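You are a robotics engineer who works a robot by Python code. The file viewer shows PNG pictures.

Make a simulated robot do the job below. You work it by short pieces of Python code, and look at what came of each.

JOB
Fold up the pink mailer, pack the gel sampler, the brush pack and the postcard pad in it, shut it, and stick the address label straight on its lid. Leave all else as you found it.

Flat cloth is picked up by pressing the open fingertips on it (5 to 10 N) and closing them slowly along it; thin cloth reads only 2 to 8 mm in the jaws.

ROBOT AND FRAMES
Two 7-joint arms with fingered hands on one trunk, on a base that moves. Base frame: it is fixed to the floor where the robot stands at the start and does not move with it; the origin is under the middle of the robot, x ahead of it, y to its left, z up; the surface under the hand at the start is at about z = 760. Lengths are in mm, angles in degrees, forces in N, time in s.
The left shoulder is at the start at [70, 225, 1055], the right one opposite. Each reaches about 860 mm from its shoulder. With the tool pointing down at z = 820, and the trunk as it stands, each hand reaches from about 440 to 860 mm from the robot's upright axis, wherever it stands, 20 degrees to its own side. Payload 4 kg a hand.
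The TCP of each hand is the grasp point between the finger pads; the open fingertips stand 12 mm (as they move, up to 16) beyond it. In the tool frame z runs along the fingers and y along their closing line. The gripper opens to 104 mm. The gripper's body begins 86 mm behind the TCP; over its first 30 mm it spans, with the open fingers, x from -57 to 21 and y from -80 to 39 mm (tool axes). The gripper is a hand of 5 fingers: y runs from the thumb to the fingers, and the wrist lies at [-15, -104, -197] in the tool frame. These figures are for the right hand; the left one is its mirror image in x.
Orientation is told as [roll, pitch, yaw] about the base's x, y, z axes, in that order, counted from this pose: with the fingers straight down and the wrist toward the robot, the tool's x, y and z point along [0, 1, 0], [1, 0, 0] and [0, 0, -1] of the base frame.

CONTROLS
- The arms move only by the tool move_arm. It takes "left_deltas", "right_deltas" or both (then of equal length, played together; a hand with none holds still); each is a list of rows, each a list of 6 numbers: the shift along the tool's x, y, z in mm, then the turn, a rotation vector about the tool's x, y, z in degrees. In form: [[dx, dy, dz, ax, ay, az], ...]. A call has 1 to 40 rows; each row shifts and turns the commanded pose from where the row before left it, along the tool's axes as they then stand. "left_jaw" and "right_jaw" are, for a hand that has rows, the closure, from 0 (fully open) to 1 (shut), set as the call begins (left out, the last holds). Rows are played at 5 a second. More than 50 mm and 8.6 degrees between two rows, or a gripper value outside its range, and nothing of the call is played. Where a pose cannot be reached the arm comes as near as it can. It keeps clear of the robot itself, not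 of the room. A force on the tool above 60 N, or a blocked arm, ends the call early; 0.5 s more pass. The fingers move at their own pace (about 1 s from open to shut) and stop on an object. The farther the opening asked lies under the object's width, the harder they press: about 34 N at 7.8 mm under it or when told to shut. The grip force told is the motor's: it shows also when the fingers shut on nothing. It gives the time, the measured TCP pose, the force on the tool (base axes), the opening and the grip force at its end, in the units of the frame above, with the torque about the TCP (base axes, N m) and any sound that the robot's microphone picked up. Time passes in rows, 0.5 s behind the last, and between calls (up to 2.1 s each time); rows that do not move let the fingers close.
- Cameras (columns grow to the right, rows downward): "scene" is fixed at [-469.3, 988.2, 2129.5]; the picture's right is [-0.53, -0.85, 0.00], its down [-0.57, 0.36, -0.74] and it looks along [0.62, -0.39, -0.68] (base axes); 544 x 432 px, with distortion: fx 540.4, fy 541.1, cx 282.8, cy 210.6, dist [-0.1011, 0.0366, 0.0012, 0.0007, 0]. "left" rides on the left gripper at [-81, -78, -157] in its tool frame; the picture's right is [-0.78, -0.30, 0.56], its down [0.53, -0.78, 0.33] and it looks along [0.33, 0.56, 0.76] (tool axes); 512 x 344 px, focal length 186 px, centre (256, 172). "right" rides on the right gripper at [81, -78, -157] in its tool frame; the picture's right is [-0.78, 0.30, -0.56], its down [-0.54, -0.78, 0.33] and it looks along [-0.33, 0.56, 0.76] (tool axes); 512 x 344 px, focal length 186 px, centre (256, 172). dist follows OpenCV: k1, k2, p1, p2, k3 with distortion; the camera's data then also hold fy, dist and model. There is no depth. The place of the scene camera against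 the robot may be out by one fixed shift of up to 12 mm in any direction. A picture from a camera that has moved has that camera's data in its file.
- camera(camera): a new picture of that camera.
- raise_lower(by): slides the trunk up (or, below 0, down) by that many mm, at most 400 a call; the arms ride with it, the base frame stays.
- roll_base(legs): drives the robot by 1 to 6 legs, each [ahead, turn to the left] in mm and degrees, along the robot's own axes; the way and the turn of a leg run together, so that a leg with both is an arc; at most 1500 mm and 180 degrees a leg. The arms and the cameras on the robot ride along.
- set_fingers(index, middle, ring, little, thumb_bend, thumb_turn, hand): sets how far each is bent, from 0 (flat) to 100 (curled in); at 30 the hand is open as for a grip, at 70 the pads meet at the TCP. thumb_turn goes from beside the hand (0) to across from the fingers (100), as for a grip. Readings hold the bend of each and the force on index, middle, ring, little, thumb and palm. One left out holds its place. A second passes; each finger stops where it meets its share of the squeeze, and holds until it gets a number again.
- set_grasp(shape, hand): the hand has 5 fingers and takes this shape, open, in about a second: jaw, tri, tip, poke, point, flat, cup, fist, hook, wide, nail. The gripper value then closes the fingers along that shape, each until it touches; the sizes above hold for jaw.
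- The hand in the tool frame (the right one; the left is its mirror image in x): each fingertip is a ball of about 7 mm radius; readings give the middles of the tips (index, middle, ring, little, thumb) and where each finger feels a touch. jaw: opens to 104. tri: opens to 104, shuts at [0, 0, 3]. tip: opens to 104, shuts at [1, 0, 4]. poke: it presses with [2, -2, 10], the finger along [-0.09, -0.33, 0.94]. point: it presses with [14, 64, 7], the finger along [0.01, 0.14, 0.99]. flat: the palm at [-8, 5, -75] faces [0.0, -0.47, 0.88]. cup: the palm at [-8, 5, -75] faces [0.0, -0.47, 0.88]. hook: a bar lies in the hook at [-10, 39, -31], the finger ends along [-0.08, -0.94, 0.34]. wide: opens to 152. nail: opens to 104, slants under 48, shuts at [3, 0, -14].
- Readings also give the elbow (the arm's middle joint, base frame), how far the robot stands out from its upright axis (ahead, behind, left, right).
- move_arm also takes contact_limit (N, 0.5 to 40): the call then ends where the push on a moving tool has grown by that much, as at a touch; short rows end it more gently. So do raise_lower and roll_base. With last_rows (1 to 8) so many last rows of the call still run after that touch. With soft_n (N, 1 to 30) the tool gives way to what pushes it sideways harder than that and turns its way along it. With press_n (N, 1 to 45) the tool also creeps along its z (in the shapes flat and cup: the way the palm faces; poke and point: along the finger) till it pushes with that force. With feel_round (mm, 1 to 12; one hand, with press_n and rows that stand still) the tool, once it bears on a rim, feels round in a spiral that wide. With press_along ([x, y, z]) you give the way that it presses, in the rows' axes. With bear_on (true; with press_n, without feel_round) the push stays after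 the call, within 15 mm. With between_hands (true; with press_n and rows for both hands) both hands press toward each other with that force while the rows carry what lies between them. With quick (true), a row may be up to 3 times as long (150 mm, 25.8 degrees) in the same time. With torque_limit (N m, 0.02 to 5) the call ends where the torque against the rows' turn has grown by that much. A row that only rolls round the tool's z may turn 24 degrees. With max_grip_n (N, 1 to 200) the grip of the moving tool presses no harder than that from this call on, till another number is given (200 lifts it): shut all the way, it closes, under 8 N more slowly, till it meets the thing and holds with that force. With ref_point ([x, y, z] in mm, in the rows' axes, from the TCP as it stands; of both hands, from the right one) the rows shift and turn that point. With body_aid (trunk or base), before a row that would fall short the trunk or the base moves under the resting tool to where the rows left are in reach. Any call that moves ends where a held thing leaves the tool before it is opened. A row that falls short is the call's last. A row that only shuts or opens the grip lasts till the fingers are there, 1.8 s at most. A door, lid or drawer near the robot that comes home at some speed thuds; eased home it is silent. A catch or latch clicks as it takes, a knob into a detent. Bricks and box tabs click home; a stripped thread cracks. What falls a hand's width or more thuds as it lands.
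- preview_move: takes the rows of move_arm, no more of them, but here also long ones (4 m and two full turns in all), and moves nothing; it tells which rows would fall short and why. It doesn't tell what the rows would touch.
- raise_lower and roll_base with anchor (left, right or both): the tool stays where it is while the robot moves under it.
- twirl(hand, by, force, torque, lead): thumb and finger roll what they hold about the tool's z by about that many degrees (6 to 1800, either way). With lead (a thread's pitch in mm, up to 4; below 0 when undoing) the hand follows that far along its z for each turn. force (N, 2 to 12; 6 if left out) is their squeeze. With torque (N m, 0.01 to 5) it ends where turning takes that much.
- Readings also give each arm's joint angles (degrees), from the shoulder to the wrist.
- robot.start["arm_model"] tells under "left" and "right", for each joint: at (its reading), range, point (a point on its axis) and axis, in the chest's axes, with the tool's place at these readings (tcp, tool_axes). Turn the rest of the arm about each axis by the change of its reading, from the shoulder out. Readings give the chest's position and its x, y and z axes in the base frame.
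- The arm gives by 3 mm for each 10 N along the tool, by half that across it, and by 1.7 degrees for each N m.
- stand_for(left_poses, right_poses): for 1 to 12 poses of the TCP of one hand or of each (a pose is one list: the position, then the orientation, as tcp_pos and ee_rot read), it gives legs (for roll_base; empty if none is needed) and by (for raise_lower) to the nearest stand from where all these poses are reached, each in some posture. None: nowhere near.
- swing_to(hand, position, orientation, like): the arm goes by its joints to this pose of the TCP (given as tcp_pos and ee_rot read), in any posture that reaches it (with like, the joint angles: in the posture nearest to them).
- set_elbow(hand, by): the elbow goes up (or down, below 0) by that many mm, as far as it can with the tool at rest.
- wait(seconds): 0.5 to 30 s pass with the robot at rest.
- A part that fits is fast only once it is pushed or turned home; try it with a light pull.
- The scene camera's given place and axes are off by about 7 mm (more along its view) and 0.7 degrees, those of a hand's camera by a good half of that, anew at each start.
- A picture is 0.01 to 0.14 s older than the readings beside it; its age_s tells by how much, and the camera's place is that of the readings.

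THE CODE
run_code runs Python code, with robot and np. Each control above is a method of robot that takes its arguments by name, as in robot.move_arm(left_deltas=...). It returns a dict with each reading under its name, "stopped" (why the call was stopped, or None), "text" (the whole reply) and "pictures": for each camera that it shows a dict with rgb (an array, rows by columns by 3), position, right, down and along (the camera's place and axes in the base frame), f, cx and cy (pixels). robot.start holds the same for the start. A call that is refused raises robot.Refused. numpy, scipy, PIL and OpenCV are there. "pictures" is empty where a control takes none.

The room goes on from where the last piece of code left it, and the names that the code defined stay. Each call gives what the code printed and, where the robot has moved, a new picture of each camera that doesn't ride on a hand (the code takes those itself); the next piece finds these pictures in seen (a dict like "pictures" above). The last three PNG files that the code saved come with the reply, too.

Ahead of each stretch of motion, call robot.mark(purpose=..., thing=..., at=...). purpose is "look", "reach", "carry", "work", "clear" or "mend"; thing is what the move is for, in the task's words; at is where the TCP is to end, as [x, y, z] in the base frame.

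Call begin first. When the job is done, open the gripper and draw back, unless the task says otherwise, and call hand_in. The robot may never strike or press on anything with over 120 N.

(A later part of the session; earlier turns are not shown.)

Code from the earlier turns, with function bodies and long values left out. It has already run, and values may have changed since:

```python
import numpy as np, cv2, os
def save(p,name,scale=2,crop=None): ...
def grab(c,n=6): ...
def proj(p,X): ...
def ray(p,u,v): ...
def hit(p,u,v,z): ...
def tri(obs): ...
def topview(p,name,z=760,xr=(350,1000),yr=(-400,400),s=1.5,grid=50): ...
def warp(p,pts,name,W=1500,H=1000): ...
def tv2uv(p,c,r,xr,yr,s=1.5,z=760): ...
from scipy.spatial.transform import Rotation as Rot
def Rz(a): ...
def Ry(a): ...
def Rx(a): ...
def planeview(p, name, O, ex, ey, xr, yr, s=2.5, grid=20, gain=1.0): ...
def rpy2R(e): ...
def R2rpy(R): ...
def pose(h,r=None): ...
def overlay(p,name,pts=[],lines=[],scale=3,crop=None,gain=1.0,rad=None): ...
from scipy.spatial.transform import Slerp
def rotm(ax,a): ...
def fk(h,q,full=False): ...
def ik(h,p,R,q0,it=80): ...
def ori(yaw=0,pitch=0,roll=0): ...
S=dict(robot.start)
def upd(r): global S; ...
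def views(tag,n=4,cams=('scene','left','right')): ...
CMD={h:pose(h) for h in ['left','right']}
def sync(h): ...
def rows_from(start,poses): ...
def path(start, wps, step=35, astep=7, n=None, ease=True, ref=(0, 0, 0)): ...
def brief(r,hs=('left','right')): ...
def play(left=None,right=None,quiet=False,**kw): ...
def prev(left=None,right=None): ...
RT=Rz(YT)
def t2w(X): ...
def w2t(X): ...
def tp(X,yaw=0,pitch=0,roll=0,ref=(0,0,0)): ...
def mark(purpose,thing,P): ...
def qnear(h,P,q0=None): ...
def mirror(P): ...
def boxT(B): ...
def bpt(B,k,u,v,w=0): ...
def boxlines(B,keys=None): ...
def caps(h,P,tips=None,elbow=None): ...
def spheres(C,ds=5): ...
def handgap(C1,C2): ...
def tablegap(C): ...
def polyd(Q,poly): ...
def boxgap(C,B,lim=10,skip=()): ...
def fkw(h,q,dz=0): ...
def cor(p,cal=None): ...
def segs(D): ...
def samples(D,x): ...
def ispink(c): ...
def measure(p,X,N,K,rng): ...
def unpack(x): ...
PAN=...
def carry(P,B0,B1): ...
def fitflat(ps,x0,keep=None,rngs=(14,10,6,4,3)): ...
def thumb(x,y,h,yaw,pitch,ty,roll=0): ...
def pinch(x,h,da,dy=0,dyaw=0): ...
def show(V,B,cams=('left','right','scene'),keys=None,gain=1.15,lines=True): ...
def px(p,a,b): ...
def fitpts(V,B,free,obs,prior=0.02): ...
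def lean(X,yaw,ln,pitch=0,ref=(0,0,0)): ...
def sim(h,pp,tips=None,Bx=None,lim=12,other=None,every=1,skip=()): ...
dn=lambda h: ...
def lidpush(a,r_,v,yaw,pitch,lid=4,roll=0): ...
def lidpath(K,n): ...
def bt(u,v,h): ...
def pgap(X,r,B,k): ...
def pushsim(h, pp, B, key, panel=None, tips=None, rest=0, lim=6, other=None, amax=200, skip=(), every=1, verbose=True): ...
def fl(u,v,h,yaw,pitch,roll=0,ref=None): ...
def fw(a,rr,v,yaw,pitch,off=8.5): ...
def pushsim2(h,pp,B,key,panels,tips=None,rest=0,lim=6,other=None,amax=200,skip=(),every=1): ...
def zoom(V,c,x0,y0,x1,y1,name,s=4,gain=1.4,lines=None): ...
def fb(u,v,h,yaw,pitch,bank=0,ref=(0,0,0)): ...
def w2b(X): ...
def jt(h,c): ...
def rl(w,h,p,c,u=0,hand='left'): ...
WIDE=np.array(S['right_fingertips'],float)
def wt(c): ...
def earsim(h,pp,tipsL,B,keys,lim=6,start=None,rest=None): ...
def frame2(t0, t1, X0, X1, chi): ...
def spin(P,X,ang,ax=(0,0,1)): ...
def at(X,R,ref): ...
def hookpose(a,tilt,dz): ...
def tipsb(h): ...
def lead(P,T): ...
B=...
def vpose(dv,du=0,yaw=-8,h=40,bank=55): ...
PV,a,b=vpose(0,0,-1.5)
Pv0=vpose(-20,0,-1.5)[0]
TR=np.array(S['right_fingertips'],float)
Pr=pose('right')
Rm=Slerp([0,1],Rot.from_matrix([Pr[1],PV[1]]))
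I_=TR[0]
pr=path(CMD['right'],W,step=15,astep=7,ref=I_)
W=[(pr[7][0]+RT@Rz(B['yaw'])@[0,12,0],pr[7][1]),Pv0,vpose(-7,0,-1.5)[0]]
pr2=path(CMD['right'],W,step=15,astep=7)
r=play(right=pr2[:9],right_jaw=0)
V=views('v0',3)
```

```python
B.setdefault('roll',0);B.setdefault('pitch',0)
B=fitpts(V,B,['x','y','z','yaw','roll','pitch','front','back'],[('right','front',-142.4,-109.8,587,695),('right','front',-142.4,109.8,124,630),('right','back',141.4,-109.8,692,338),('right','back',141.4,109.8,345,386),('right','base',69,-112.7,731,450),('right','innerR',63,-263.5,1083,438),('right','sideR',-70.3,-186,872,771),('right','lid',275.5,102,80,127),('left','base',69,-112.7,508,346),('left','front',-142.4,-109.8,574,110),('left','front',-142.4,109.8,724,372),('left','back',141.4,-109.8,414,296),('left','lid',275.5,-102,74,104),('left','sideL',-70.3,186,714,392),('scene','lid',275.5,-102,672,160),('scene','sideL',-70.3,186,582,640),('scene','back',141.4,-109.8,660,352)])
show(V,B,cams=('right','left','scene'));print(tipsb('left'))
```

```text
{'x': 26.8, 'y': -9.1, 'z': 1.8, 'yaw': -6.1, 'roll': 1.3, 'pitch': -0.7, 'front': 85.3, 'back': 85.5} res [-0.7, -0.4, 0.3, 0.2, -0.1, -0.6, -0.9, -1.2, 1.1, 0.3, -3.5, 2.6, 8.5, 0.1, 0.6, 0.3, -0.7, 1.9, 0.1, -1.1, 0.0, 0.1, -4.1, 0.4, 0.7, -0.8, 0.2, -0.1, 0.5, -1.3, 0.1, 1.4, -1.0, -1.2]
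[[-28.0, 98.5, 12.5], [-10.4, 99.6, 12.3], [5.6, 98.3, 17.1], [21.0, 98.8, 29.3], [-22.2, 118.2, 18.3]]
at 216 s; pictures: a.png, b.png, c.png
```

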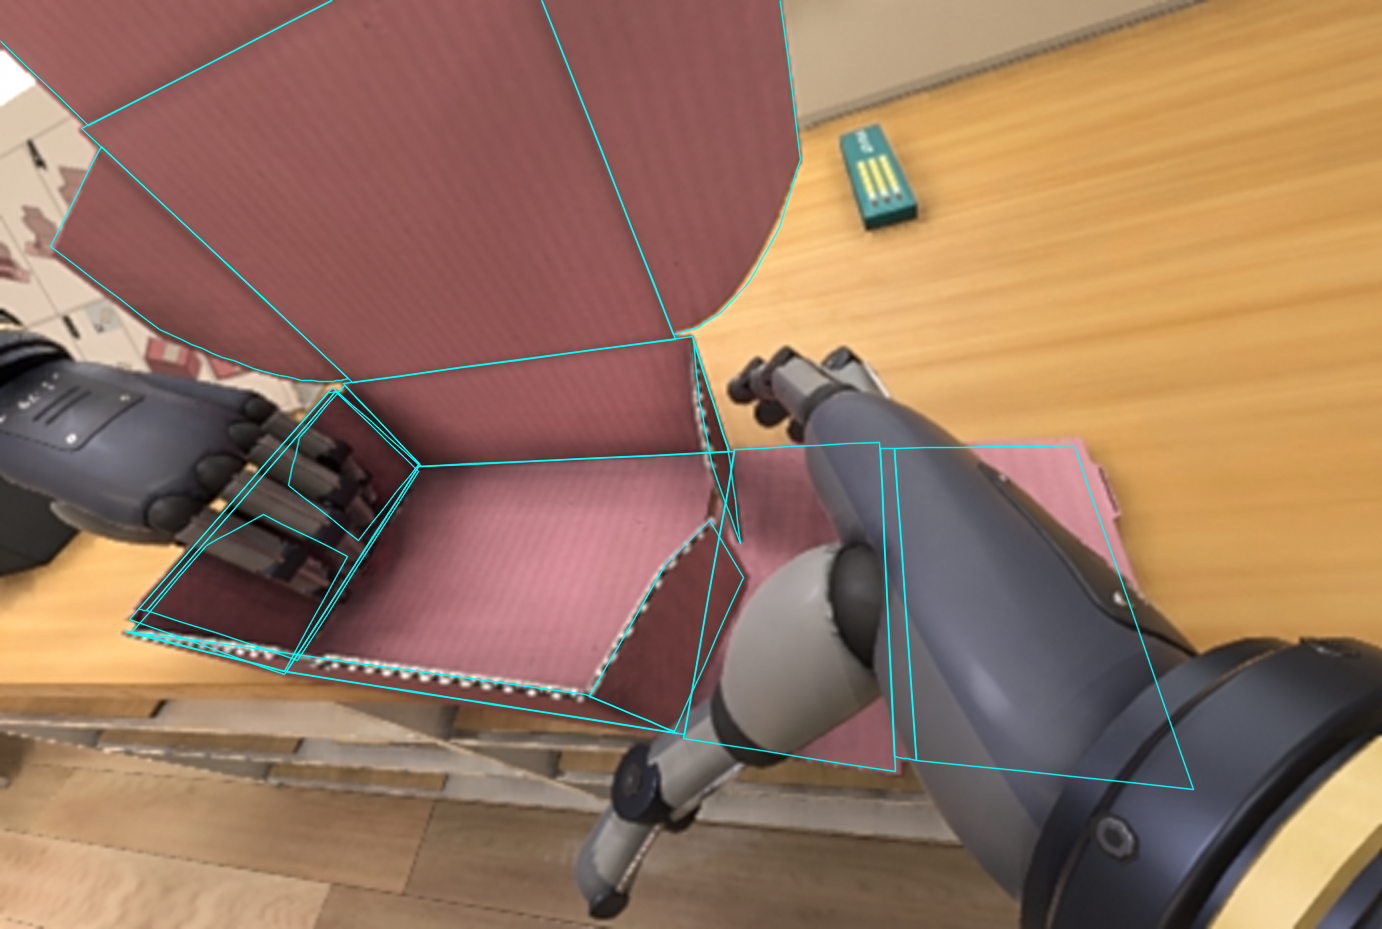

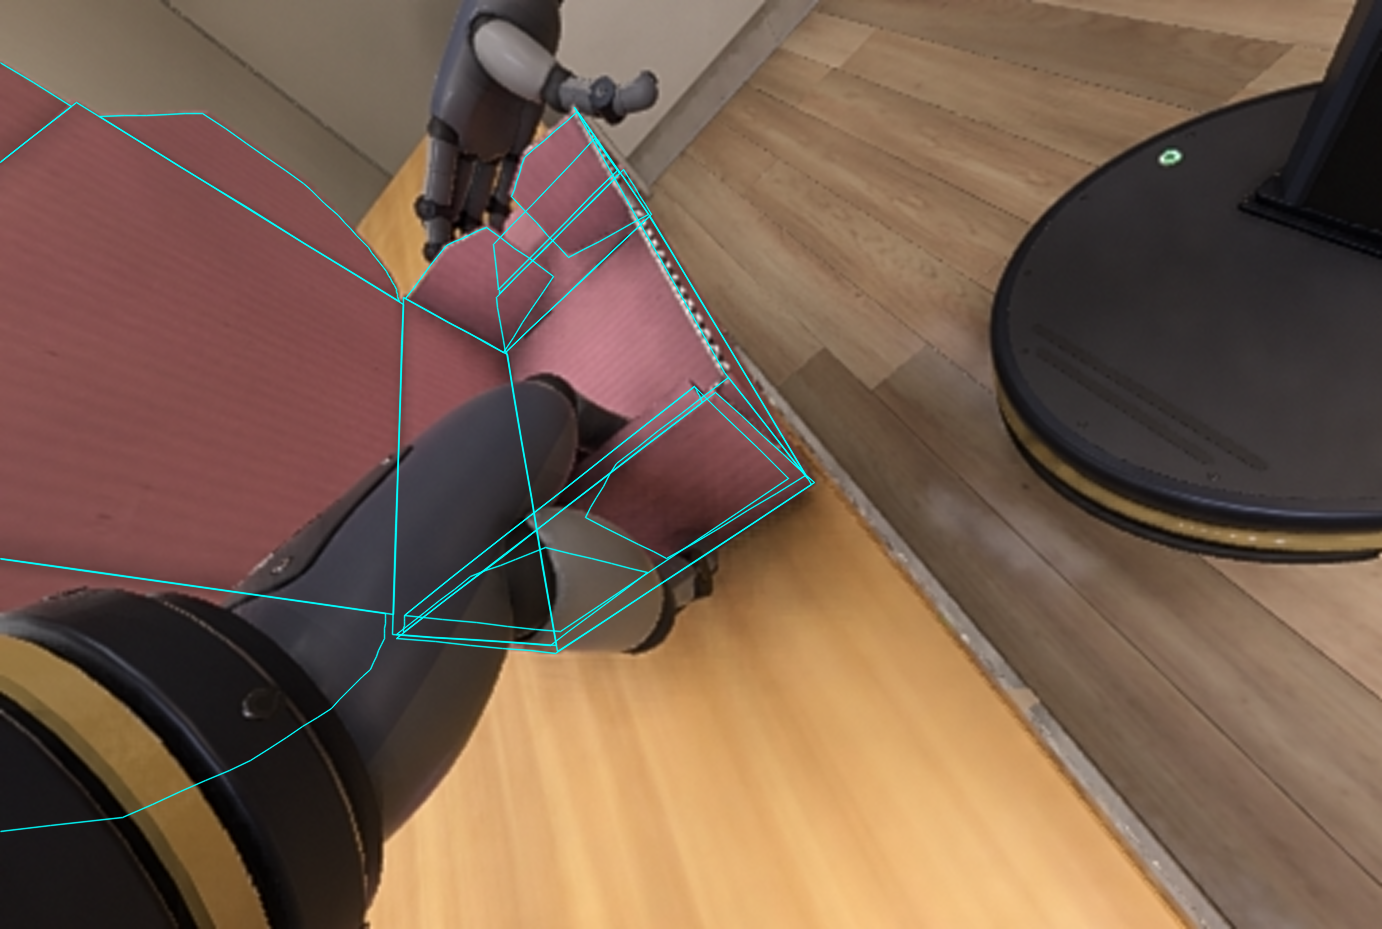

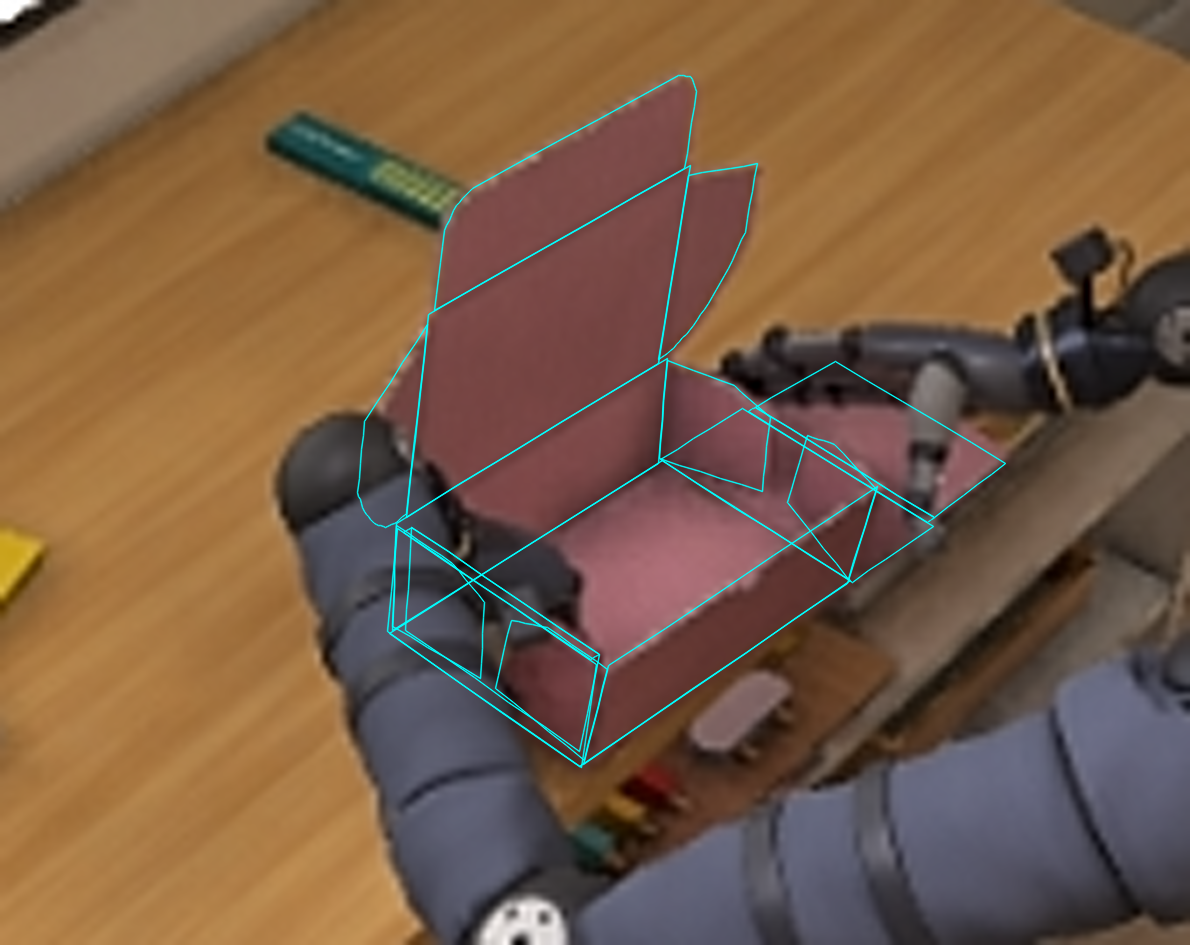

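```python
B.update(z=2,roll=0,pitch=0);sync('right');print(tipsb('right'))
WIDE=np.array(S['right_fingertips'],float)
PV=vpose(1,0,-1.5)[0]
pr=path(CMD['right'],[vpose(-17,-3,-2)[0],vpose(-8,0,-1.5)[0],PV],step=7,astep=4,ease=False)
sim('right',pr,WIDE,B,lim=9)
```

```text
[[56.0, -133.4, 55.2], [55.7, -142.2, 40.0], [54.0, -155.4, 28.1], [45.0, -181.8, 25.9], [-108.4, -118.8, 48.8]]
0 [  -2 -125   41] [ -5  22  -6 116  47 -48  41] e0 tab 18.1 f3  
1 [   4 -126   40] [ -3  24  -7 114  49 -48  40] e0 tab 17.6 f3  
2 [   9 -127   40] [ -2  25  -8 113  51 -48  39] e0 tab 17.3 f3  
3 [  11 -127   40] [ -1  26  -8 112  53 -48  38] e0 tab 17.1 f3  
4 [  14 -122   40] [  0  26  -9 111  53 -47  39] e0 tab 17.1 f3 front/thumb:7.6 back/f0:7.5 earFR/thumb:7.3 earBR/f0:7 
5 [  16 -116   40] [  1  26 -10 111  52 -47  40] e0 tab 17.1 f3 front/thumb:2.6 back/f0:3.2 earFR/thumb:2.6 earBR/f0:3 
6 [  16 -110   40] [  1  25 -11 111  50 -47  41] e0 tab 17.1 f3 front/thumb:-0.9 back/f0:-1.4 back/f1:6 earFR/thumb:-0.7 earBR/f0:-1.4 earBR/f1:5.9
at 216 s; pictures: none, as the robot has not moved
```

```python
mark('mend','pink mailer: squeeze front and back walls upright',PV)
r=play(right=pr,contact_limit=3);print(tipsb('right'),tipsb('left'))
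V=views('v1',2);show(V,B,cams=('right','left'))
```

```text
t 218.5 stopped stopped in row 7 (left hand): the held thing left the tool; the commanded pose is now the measured one
  left tcp [637.4  48.5 777.9] T [ 19.  114.   17.6] err [-1.9  1.7 -0.4] 0.8 F [-0.3 -0.1  0. ] w 8.5 ff [2.3, 2.1, 0.7, 0.0, 4.7, 0.0] q [49, 32, -53, 83, 88, -79, -63]
  right tcp [ 700.4 -169.1  799.2] T [  14.8 -112.5   38.9] err [-1.3 -2.9 -1.1] 0.2 F [-0.1 -0.5  0. ] w 150.6 ff [0.1, 0.0, 0.0, 0.0, 0.0, 0.0] q [0, 23, -8, 111, 51, -50, 37]
   left_touch [[-6.6, 16.9, 5.6], [9.4, 16.5, 5.7], [27.3, 13.7, 0.8], None, [0.7, 6.1, 1.0]]
   right joints allow a turn about the tool's z of [140.0, -190.0]
   stopped in row 7 (left hand) the held thing left the tool; the commanded pose is now the measured one
[[81.6, -114.2, 52.1], [81.9, -122.9, 37.0], [81.2, -136.2, 25.1], [74.5, -163.2, 22.8], [-83.6, -113.7, 47.2]] [[-28.0, 100.0, 12.6], [-11.0, 100.7, 12.5], [6.2, 99.8, 16.8], [21.1, 98.5, 29.2], [-19.8, 121.9, 16.2]]
at 219 s; pictures: scene, a.png, b.png
```

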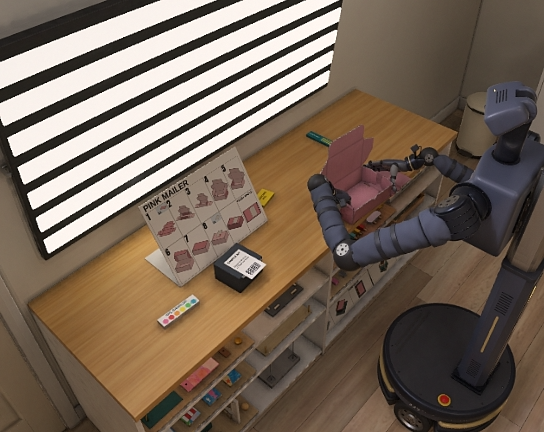

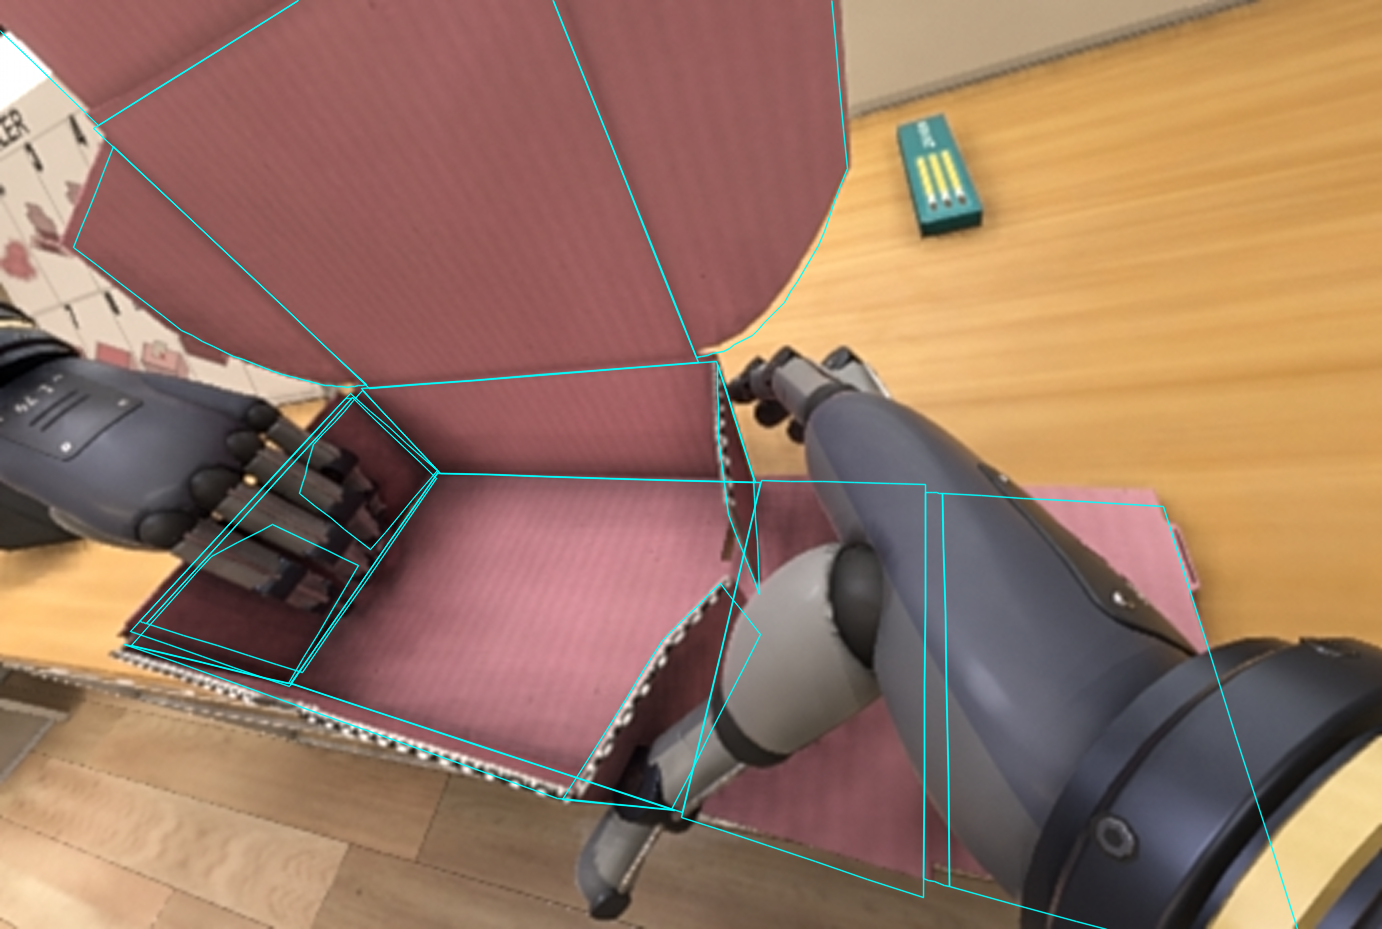

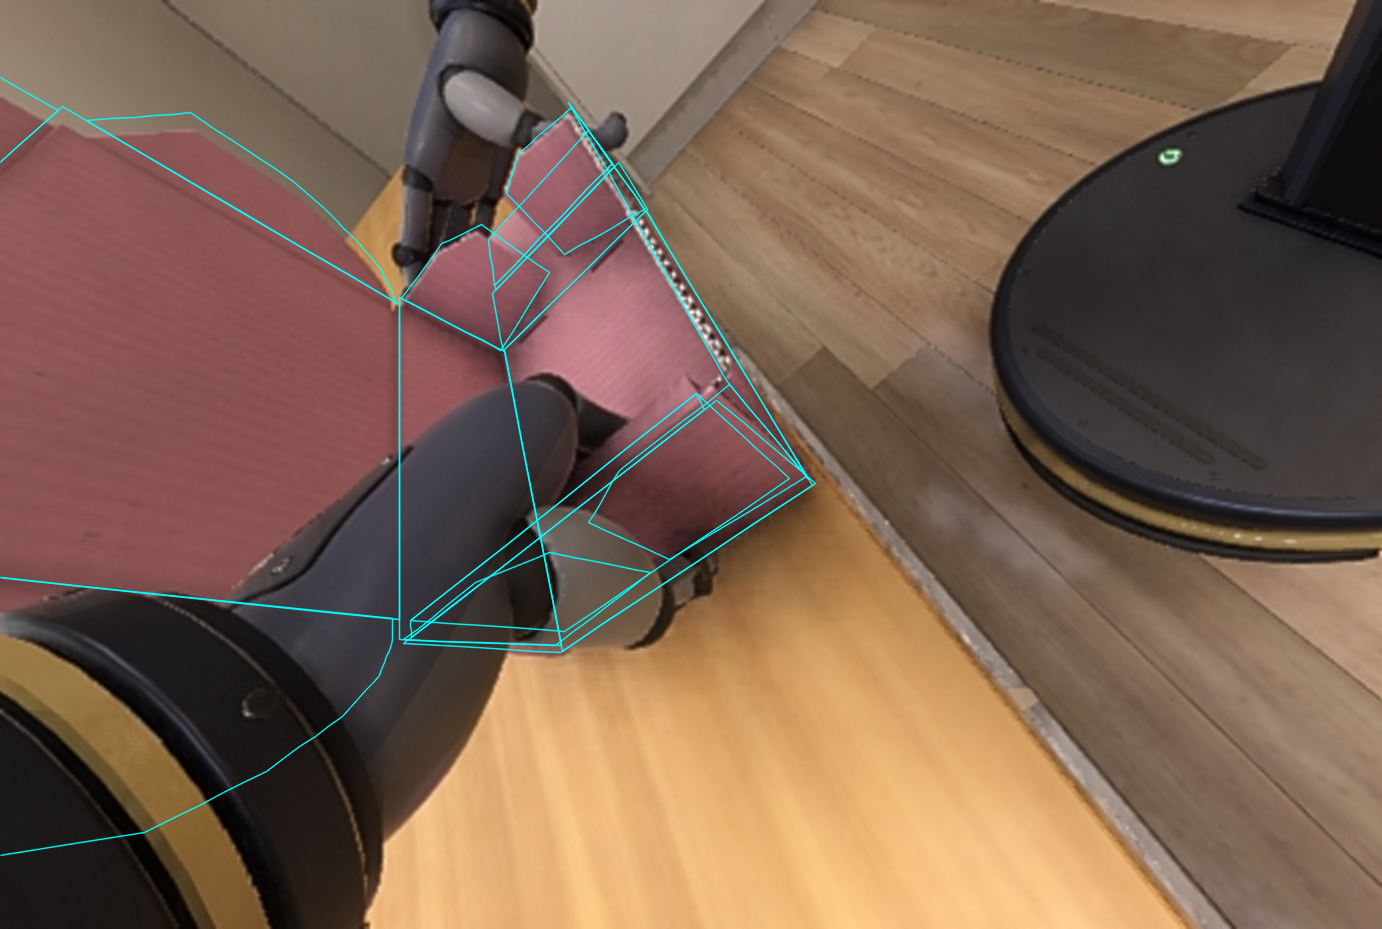

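```python
sync('left');sync('right')
Pn=(CMD['right'][0]+RT@Rz(B['yaw'])@[1,5.5,1],CMD['right'][1])
r=play(right=path(CMD['right'],[Pn],n=2,ease=False));print(tipsb('right'),tipsb('left'))
```

```text
t 219.6 stopped None
  left tcp [637.5  48.5 778. ] T [ 19.1 114.   17.7] err [ 0.1 -0.   0.1] 0.0 F [-0.5  0.9 -0.1] w 12.9 ff [0.9, 0.2, 0.0, 0.0, 1.5, 0.0] q [49, 32, -53, 83, 88, -79, -63]
  right tcp [ 700.1 -162.6  800.2] T [  16.4 -106.2   39.9] err [0.1 0.9 0. ] 0.0 F [ 0.2  0.4 -0.3] w 150.2 ff [0.0, 0.1, 0.0, 0.0, 0.0, 0.0] q [1, 22, -9, 111, 50, -50, 38]
   left_touch [[-7.2, 16.1, 4.9], [11.4, 14.6, 5.3], None, None, [0.9, 0.8, 4.0]]
   right joints allow a turn about the tool's z of [140.0, -190.0]
[[82.6, -107.8, 53.1], [82.9, -116.5, 38.0], [82.2, -129.8, 26.1], [75.5, -156.8, 23.8], [-82.6, -107.3, 48.2]] [[-28.1, 100.6, 13.1], [-11.1, 101.3, 13.2], [6.3, 99.8, 16.9], [21.2, 98.5, 29.3], [-19.9, 127.9, 14.2]]
at 220 s; pictures: scene
```

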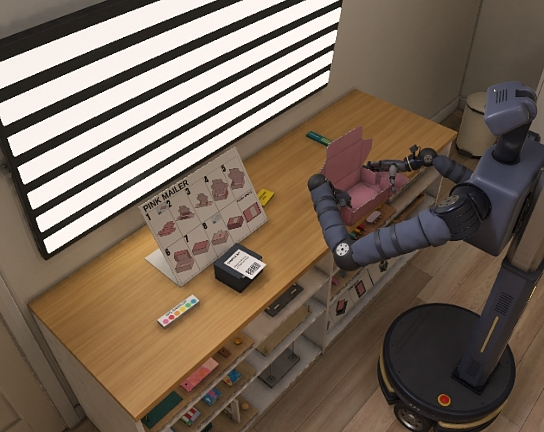

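```python
V=views('v2',2);show(V,B,cams=('right','left'));print(S['left_bend'],S['left_fingertips'])
```

```text
[59.0, 60.0, 60.0, 60.0, 72.0, 100.0] [[-6.1, 21.3, 4.6], [10.8, 19.7, 4.4], [28.2, 20.4, 0.7], [43.1, 21.0, -11.8], [0.7, -6.4, 3.5]]
at 220 s; pictures: a.png, b.png
```

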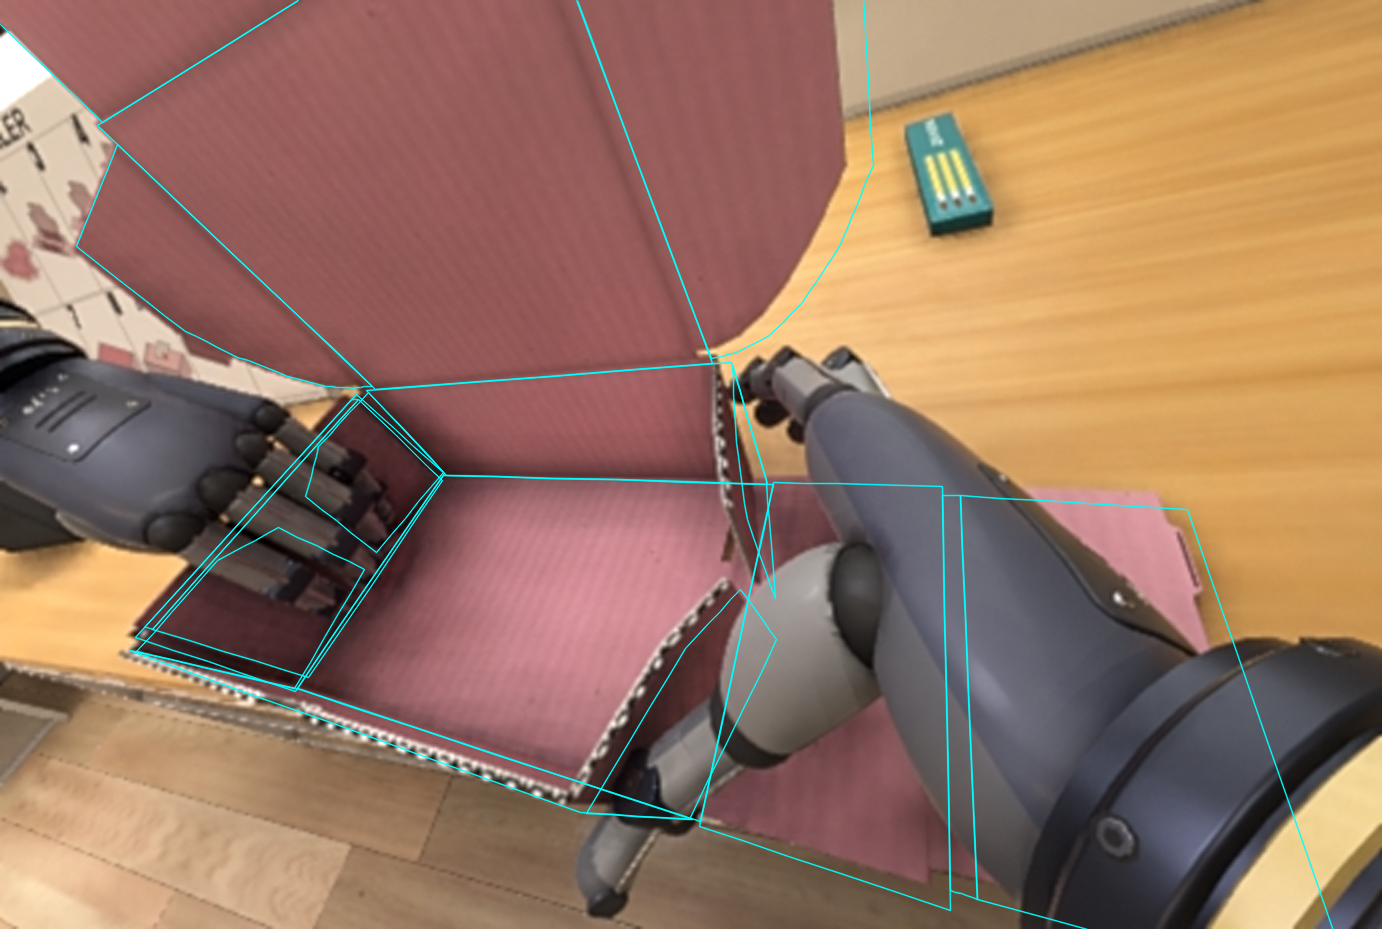

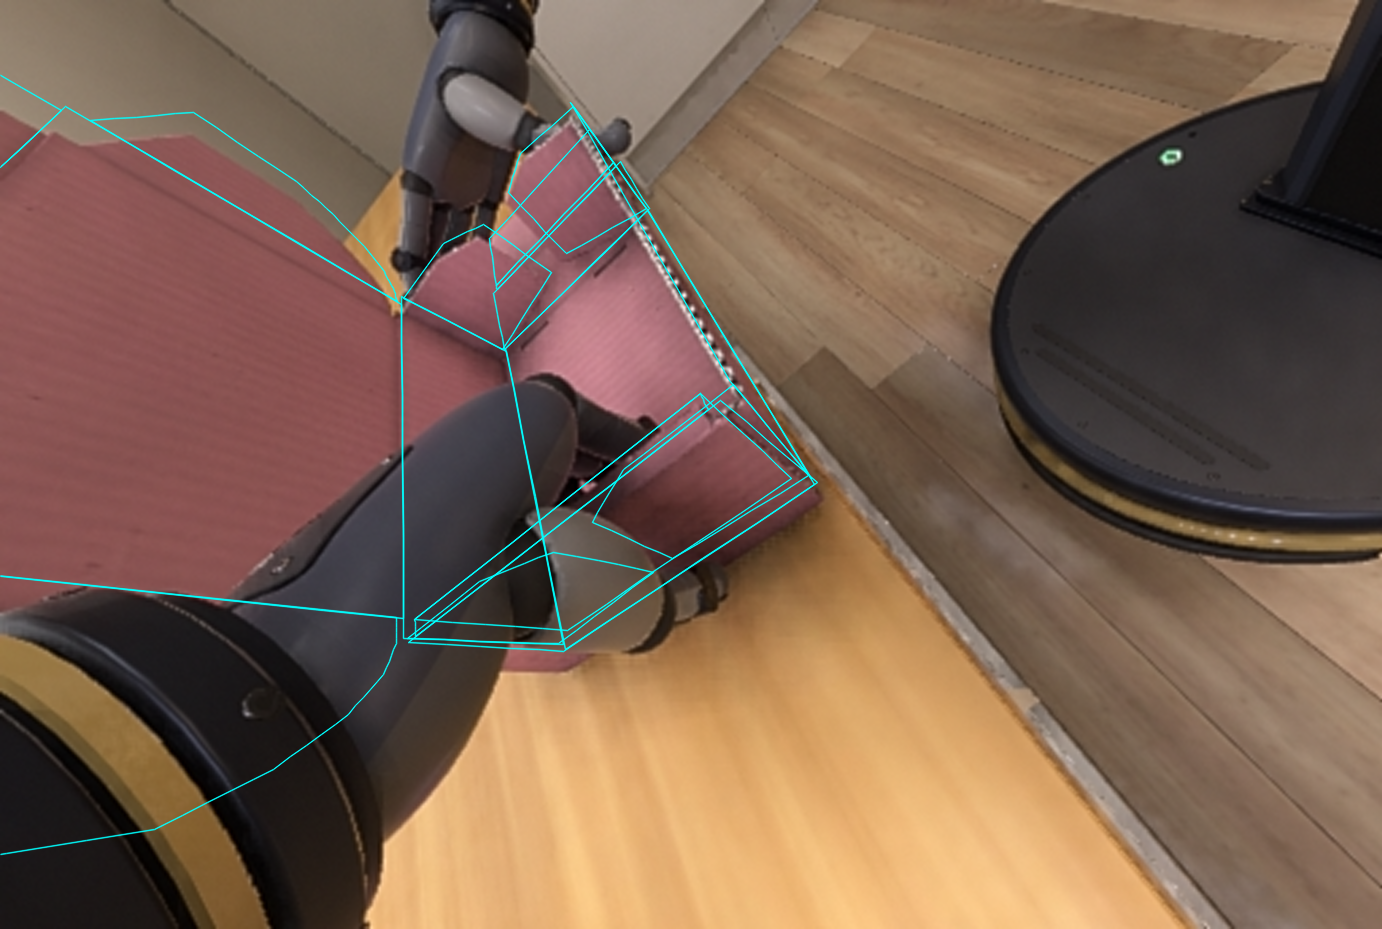

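```python
import inspect
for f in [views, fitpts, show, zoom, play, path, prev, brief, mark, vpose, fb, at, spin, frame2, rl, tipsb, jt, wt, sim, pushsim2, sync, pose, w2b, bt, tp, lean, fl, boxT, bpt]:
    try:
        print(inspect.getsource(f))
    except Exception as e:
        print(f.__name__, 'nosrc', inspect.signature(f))
print(B)
print(PAN)
```

```text
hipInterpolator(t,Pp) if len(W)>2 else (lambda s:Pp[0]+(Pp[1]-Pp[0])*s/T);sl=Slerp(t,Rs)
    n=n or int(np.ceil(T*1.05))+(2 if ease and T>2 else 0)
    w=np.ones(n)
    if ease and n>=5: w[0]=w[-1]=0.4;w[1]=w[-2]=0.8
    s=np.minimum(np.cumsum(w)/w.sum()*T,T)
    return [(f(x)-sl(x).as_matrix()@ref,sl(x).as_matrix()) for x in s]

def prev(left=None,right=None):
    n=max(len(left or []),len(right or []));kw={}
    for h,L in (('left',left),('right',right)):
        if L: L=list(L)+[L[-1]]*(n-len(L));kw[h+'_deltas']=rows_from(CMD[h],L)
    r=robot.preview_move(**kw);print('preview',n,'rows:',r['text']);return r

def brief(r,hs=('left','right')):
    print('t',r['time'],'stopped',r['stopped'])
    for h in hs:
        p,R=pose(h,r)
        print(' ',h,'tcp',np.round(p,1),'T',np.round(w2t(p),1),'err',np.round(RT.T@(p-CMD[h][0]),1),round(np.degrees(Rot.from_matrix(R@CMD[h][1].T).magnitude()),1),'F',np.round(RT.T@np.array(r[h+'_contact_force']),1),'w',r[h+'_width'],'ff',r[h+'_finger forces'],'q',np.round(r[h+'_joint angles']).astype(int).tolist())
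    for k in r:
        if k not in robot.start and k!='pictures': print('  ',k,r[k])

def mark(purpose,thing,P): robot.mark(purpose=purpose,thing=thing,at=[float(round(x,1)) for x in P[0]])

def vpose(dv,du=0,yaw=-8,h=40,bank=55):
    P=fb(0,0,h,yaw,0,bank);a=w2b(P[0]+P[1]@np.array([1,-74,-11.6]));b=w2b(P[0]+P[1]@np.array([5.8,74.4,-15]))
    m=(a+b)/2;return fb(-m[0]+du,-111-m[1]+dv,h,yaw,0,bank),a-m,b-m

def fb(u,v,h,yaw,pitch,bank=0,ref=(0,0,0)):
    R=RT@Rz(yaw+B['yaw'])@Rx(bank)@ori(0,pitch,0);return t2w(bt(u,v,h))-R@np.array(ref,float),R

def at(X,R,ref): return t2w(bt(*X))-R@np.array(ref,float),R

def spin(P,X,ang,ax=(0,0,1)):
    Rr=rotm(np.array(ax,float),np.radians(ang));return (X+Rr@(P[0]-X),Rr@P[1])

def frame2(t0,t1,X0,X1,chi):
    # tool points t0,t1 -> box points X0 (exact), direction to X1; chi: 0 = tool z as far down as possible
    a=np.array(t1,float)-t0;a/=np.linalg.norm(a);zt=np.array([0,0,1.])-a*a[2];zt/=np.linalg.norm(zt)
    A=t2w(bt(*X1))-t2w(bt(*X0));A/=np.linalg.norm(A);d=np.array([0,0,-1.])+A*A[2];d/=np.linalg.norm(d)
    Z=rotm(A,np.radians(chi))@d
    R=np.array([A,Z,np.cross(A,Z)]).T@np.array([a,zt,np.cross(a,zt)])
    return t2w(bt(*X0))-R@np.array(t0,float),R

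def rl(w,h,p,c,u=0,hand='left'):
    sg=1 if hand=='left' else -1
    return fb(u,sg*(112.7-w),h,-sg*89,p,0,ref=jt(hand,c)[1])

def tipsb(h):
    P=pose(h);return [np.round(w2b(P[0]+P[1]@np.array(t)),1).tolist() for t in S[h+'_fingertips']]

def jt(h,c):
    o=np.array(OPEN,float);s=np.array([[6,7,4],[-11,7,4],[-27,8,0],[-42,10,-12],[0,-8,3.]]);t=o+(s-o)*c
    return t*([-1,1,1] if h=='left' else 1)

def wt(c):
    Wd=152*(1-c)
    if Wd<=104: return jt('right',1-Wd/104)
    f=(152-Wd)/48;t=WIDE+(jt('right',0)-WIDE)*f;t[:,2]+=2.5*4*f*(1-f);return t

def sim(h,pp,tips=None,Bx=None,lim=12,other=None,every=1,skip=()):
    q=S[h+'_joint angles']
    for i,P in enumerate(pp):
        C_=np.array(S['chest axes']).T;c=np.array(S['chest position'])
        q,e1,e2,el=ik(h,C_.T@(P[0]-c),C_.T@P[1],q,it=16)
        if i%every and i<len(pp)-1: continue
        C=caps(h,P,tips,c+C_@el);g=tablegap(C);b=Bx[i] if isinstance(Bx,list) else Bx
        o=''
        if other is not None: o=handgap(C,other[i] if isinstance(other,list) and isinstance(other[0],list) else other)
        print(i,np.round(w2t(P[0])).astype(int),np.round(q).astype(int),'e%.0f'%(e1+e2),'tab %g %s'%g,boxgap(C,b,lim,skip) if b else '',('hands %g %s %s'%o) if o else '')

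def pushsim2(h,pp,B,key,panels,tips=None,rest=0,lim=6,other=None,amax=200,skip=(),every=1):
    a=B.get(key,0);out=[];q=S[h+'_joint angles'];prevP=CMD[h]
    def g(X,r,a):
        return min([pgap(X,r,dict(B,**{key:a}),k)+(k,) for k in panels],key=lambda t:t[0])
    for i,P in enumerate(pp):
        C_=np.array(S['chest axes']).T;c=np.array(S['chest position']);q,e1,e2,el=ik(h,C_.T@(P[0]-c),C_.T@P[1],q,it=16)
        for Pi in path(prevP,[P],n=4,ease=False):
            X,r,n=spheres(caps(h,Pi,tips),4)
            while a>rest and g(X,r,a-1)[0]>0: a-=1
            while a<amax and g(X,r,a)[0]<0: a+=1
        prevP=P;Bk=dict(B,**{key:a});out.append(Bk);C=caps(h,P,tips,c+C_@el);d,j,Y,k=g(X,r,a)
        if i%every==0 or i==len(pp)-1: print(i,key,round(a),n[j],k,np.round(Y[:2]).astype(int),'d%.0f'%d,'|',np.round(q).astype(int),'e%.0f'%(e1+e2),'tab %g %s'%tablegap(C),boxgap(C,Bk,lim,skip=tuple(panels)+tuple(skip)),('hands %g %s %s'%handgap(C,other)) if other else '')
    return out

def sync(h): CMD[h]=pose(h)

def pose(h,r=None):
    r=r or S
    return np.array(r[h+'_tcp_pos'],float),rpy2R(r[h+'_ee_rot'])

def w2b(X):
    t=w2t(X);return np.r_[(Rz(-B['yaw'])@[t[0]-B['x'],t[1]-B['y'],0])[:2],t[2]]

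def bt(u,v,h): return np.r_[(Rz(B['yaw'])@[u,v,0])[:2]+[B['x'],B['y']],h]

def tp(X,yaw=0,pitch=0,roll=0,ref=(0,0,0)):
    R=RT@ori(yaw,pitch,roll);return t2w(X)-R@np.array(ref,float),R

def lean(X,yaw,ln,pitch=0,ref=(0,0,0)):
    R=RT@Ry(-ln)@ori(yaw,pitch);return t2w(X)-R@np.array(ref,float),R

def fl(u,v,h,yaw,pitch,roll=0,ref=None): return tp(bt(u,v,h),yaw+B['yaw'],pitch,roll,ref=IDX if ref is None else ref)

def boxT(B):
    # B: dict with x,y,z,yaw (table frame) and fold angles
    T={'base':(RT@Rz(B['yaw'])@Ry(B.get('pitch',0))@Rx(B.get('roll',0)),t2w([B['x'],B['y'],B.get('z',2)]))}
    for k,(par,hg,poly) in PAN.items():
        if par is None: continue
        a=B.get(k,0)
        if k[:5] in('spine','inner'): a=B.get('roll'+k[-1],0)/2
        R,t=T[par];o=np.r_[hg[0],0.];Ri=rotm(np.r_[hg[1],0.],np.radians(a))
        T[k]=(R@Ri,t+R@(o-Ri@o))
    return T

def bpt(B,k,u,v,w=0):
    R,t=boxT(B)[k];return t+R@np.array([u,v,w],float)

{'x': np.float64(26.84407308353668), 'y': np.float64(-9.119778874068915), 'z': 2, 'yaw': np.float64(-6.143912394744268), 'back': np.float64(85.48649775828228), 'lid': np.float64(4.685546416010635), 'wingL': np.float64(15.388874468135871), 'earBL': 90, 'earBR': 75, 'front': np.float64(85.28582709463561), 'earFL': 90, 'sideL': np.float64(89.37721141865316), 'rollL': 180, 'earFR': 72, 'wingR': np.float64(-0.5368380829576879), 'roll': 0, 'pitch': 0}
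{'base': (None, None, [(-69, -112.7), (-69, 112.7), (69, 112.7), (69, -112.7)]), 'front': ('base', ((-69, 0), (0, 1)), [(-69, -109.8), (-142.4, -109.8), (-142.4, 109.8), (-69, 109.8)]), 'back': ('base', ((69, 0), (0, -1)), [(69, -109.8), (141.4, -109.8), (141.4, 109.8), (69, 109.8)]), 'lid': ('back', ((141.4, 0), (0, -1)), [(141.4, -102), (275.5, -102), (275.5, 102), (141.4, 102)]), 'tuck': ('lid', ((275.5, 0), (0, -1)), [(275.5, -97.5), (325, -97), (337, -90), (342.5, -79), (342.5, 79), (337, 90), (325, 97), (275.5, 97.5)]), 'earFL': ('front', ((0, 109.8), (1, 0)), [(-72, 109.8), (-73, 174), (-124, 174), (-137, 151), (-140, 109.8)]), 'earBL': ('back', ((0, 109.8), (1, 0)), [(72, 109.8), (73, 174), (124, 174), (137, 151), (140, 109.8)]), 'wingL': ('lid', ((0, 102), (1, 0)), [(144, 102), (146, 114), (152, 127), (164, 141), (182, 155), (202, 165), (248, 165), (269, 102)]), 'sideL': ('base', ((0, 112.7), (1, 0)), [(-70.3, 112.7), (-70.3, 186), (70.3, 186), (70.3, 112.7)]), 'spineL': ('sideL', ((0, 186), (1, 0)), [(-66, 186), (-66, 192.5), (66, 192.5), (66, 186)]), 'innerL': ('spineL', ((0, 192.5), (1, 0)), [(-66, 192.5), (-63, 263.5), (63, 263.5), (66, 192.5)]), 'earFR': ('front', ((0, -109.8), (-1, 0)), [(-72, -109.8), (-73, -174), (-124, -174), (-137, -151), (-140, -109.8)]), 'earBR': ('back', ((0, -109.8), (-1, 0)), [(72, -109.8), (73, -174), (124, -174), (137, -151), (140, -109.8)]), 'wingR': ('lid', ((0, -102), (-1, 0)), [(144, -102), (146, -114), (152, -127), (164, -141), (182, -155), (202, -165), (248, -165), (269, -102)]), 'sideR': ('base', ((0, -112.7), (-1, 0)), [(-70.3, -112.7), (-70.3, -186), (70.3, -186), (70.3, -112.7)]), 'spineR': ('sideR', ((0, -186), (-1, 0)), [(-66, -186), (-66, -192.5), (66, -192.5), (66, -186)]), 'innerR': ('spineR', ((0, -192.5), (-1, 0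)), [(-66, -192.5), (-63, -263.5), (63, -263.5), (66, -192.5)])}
at 220 s; pictures: none, as the robot has not moved
```

```python
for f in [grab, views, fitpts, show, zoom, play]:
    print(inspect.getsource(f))
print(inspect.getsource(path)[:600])
V=views('v3')
for c in V: print(c, V[c]['rgb'].shape)
```

```text
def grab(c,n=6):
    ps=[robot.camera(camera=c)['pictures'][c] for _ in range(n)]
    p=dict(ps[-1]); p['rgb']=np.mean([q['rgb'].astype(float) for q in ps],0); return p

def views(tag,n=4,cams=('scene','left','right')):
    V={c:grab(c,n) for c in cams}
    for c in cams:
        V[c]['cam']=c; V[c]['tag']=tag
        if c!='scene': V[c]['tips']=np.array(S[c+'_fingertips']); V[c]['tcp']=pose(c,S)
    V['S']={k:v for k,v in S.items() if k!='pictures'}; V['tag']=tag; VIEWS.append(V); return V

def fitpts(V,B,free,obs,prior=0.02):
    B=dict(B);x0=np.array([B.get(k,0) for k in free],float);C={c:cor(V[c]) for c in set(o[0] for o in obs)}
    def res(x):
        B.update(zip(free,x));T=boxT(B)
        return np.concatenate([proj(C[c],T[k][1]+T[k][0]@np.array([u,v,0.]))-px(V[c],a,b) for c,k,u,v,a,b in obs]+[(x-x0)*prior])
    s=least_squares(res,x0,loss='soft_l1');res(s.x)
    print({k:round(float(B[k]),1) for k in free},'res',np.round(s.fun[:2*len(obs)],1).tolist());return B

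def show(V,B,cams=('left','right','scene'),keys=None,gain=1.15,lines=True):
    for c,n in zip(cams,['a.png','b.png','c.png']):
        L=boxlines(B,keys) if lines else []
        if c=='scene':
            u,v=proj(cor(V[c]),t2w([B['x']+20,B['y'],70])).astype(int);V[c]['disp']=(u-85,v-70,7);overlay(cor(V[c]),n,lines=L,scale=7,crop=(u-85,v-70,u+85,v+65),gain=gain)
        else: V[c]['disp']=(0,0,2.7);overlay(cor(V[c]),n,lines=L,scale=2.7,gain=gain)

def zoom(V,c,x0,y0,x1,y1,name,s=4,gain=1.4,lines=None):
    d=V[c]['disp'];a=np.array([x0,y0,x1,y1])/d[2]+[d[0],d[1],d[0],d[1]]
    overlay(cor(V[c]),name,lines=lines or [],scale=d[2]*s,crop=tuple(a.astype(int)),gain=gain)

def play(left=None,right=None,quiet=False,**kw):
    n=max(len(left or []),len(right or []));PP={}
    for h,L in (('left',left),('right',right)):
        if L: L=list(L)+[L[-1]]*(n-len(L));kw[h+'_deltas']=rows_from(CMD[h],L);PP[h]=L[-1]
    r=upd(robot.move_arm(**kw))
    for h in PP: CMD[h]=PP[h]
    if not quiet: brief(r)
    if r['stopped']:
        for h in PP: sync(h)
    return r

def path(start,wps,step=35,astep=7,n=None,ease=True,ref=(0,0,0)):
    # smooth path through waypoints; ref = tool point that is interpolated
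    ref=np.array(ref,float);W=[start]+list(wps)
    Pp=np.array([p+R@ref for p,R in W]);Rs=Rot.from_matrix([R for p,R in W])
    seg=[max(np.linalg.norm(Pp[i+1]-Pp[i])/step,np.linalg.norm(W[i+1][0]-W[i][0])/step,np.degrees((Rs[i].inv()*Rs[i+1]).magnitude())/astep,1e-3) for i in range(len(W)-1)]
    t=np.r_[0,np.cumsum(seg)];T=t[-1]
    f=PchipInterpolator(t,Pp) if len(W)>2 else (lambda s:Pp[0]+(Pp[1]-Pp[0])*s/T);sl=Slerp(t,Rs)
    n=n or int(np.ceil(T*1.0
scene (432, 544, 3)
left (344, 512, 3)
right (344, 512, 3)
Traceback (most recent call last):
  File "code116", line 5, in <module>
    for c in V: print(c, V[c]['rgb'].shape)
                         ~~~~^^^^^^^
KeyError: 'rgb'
at 220 s; pictures: none, as the robot has not moved
```

```python
show(V,B)
```

```text
at 220 s; pictures: a.png, b.png, c.png
```

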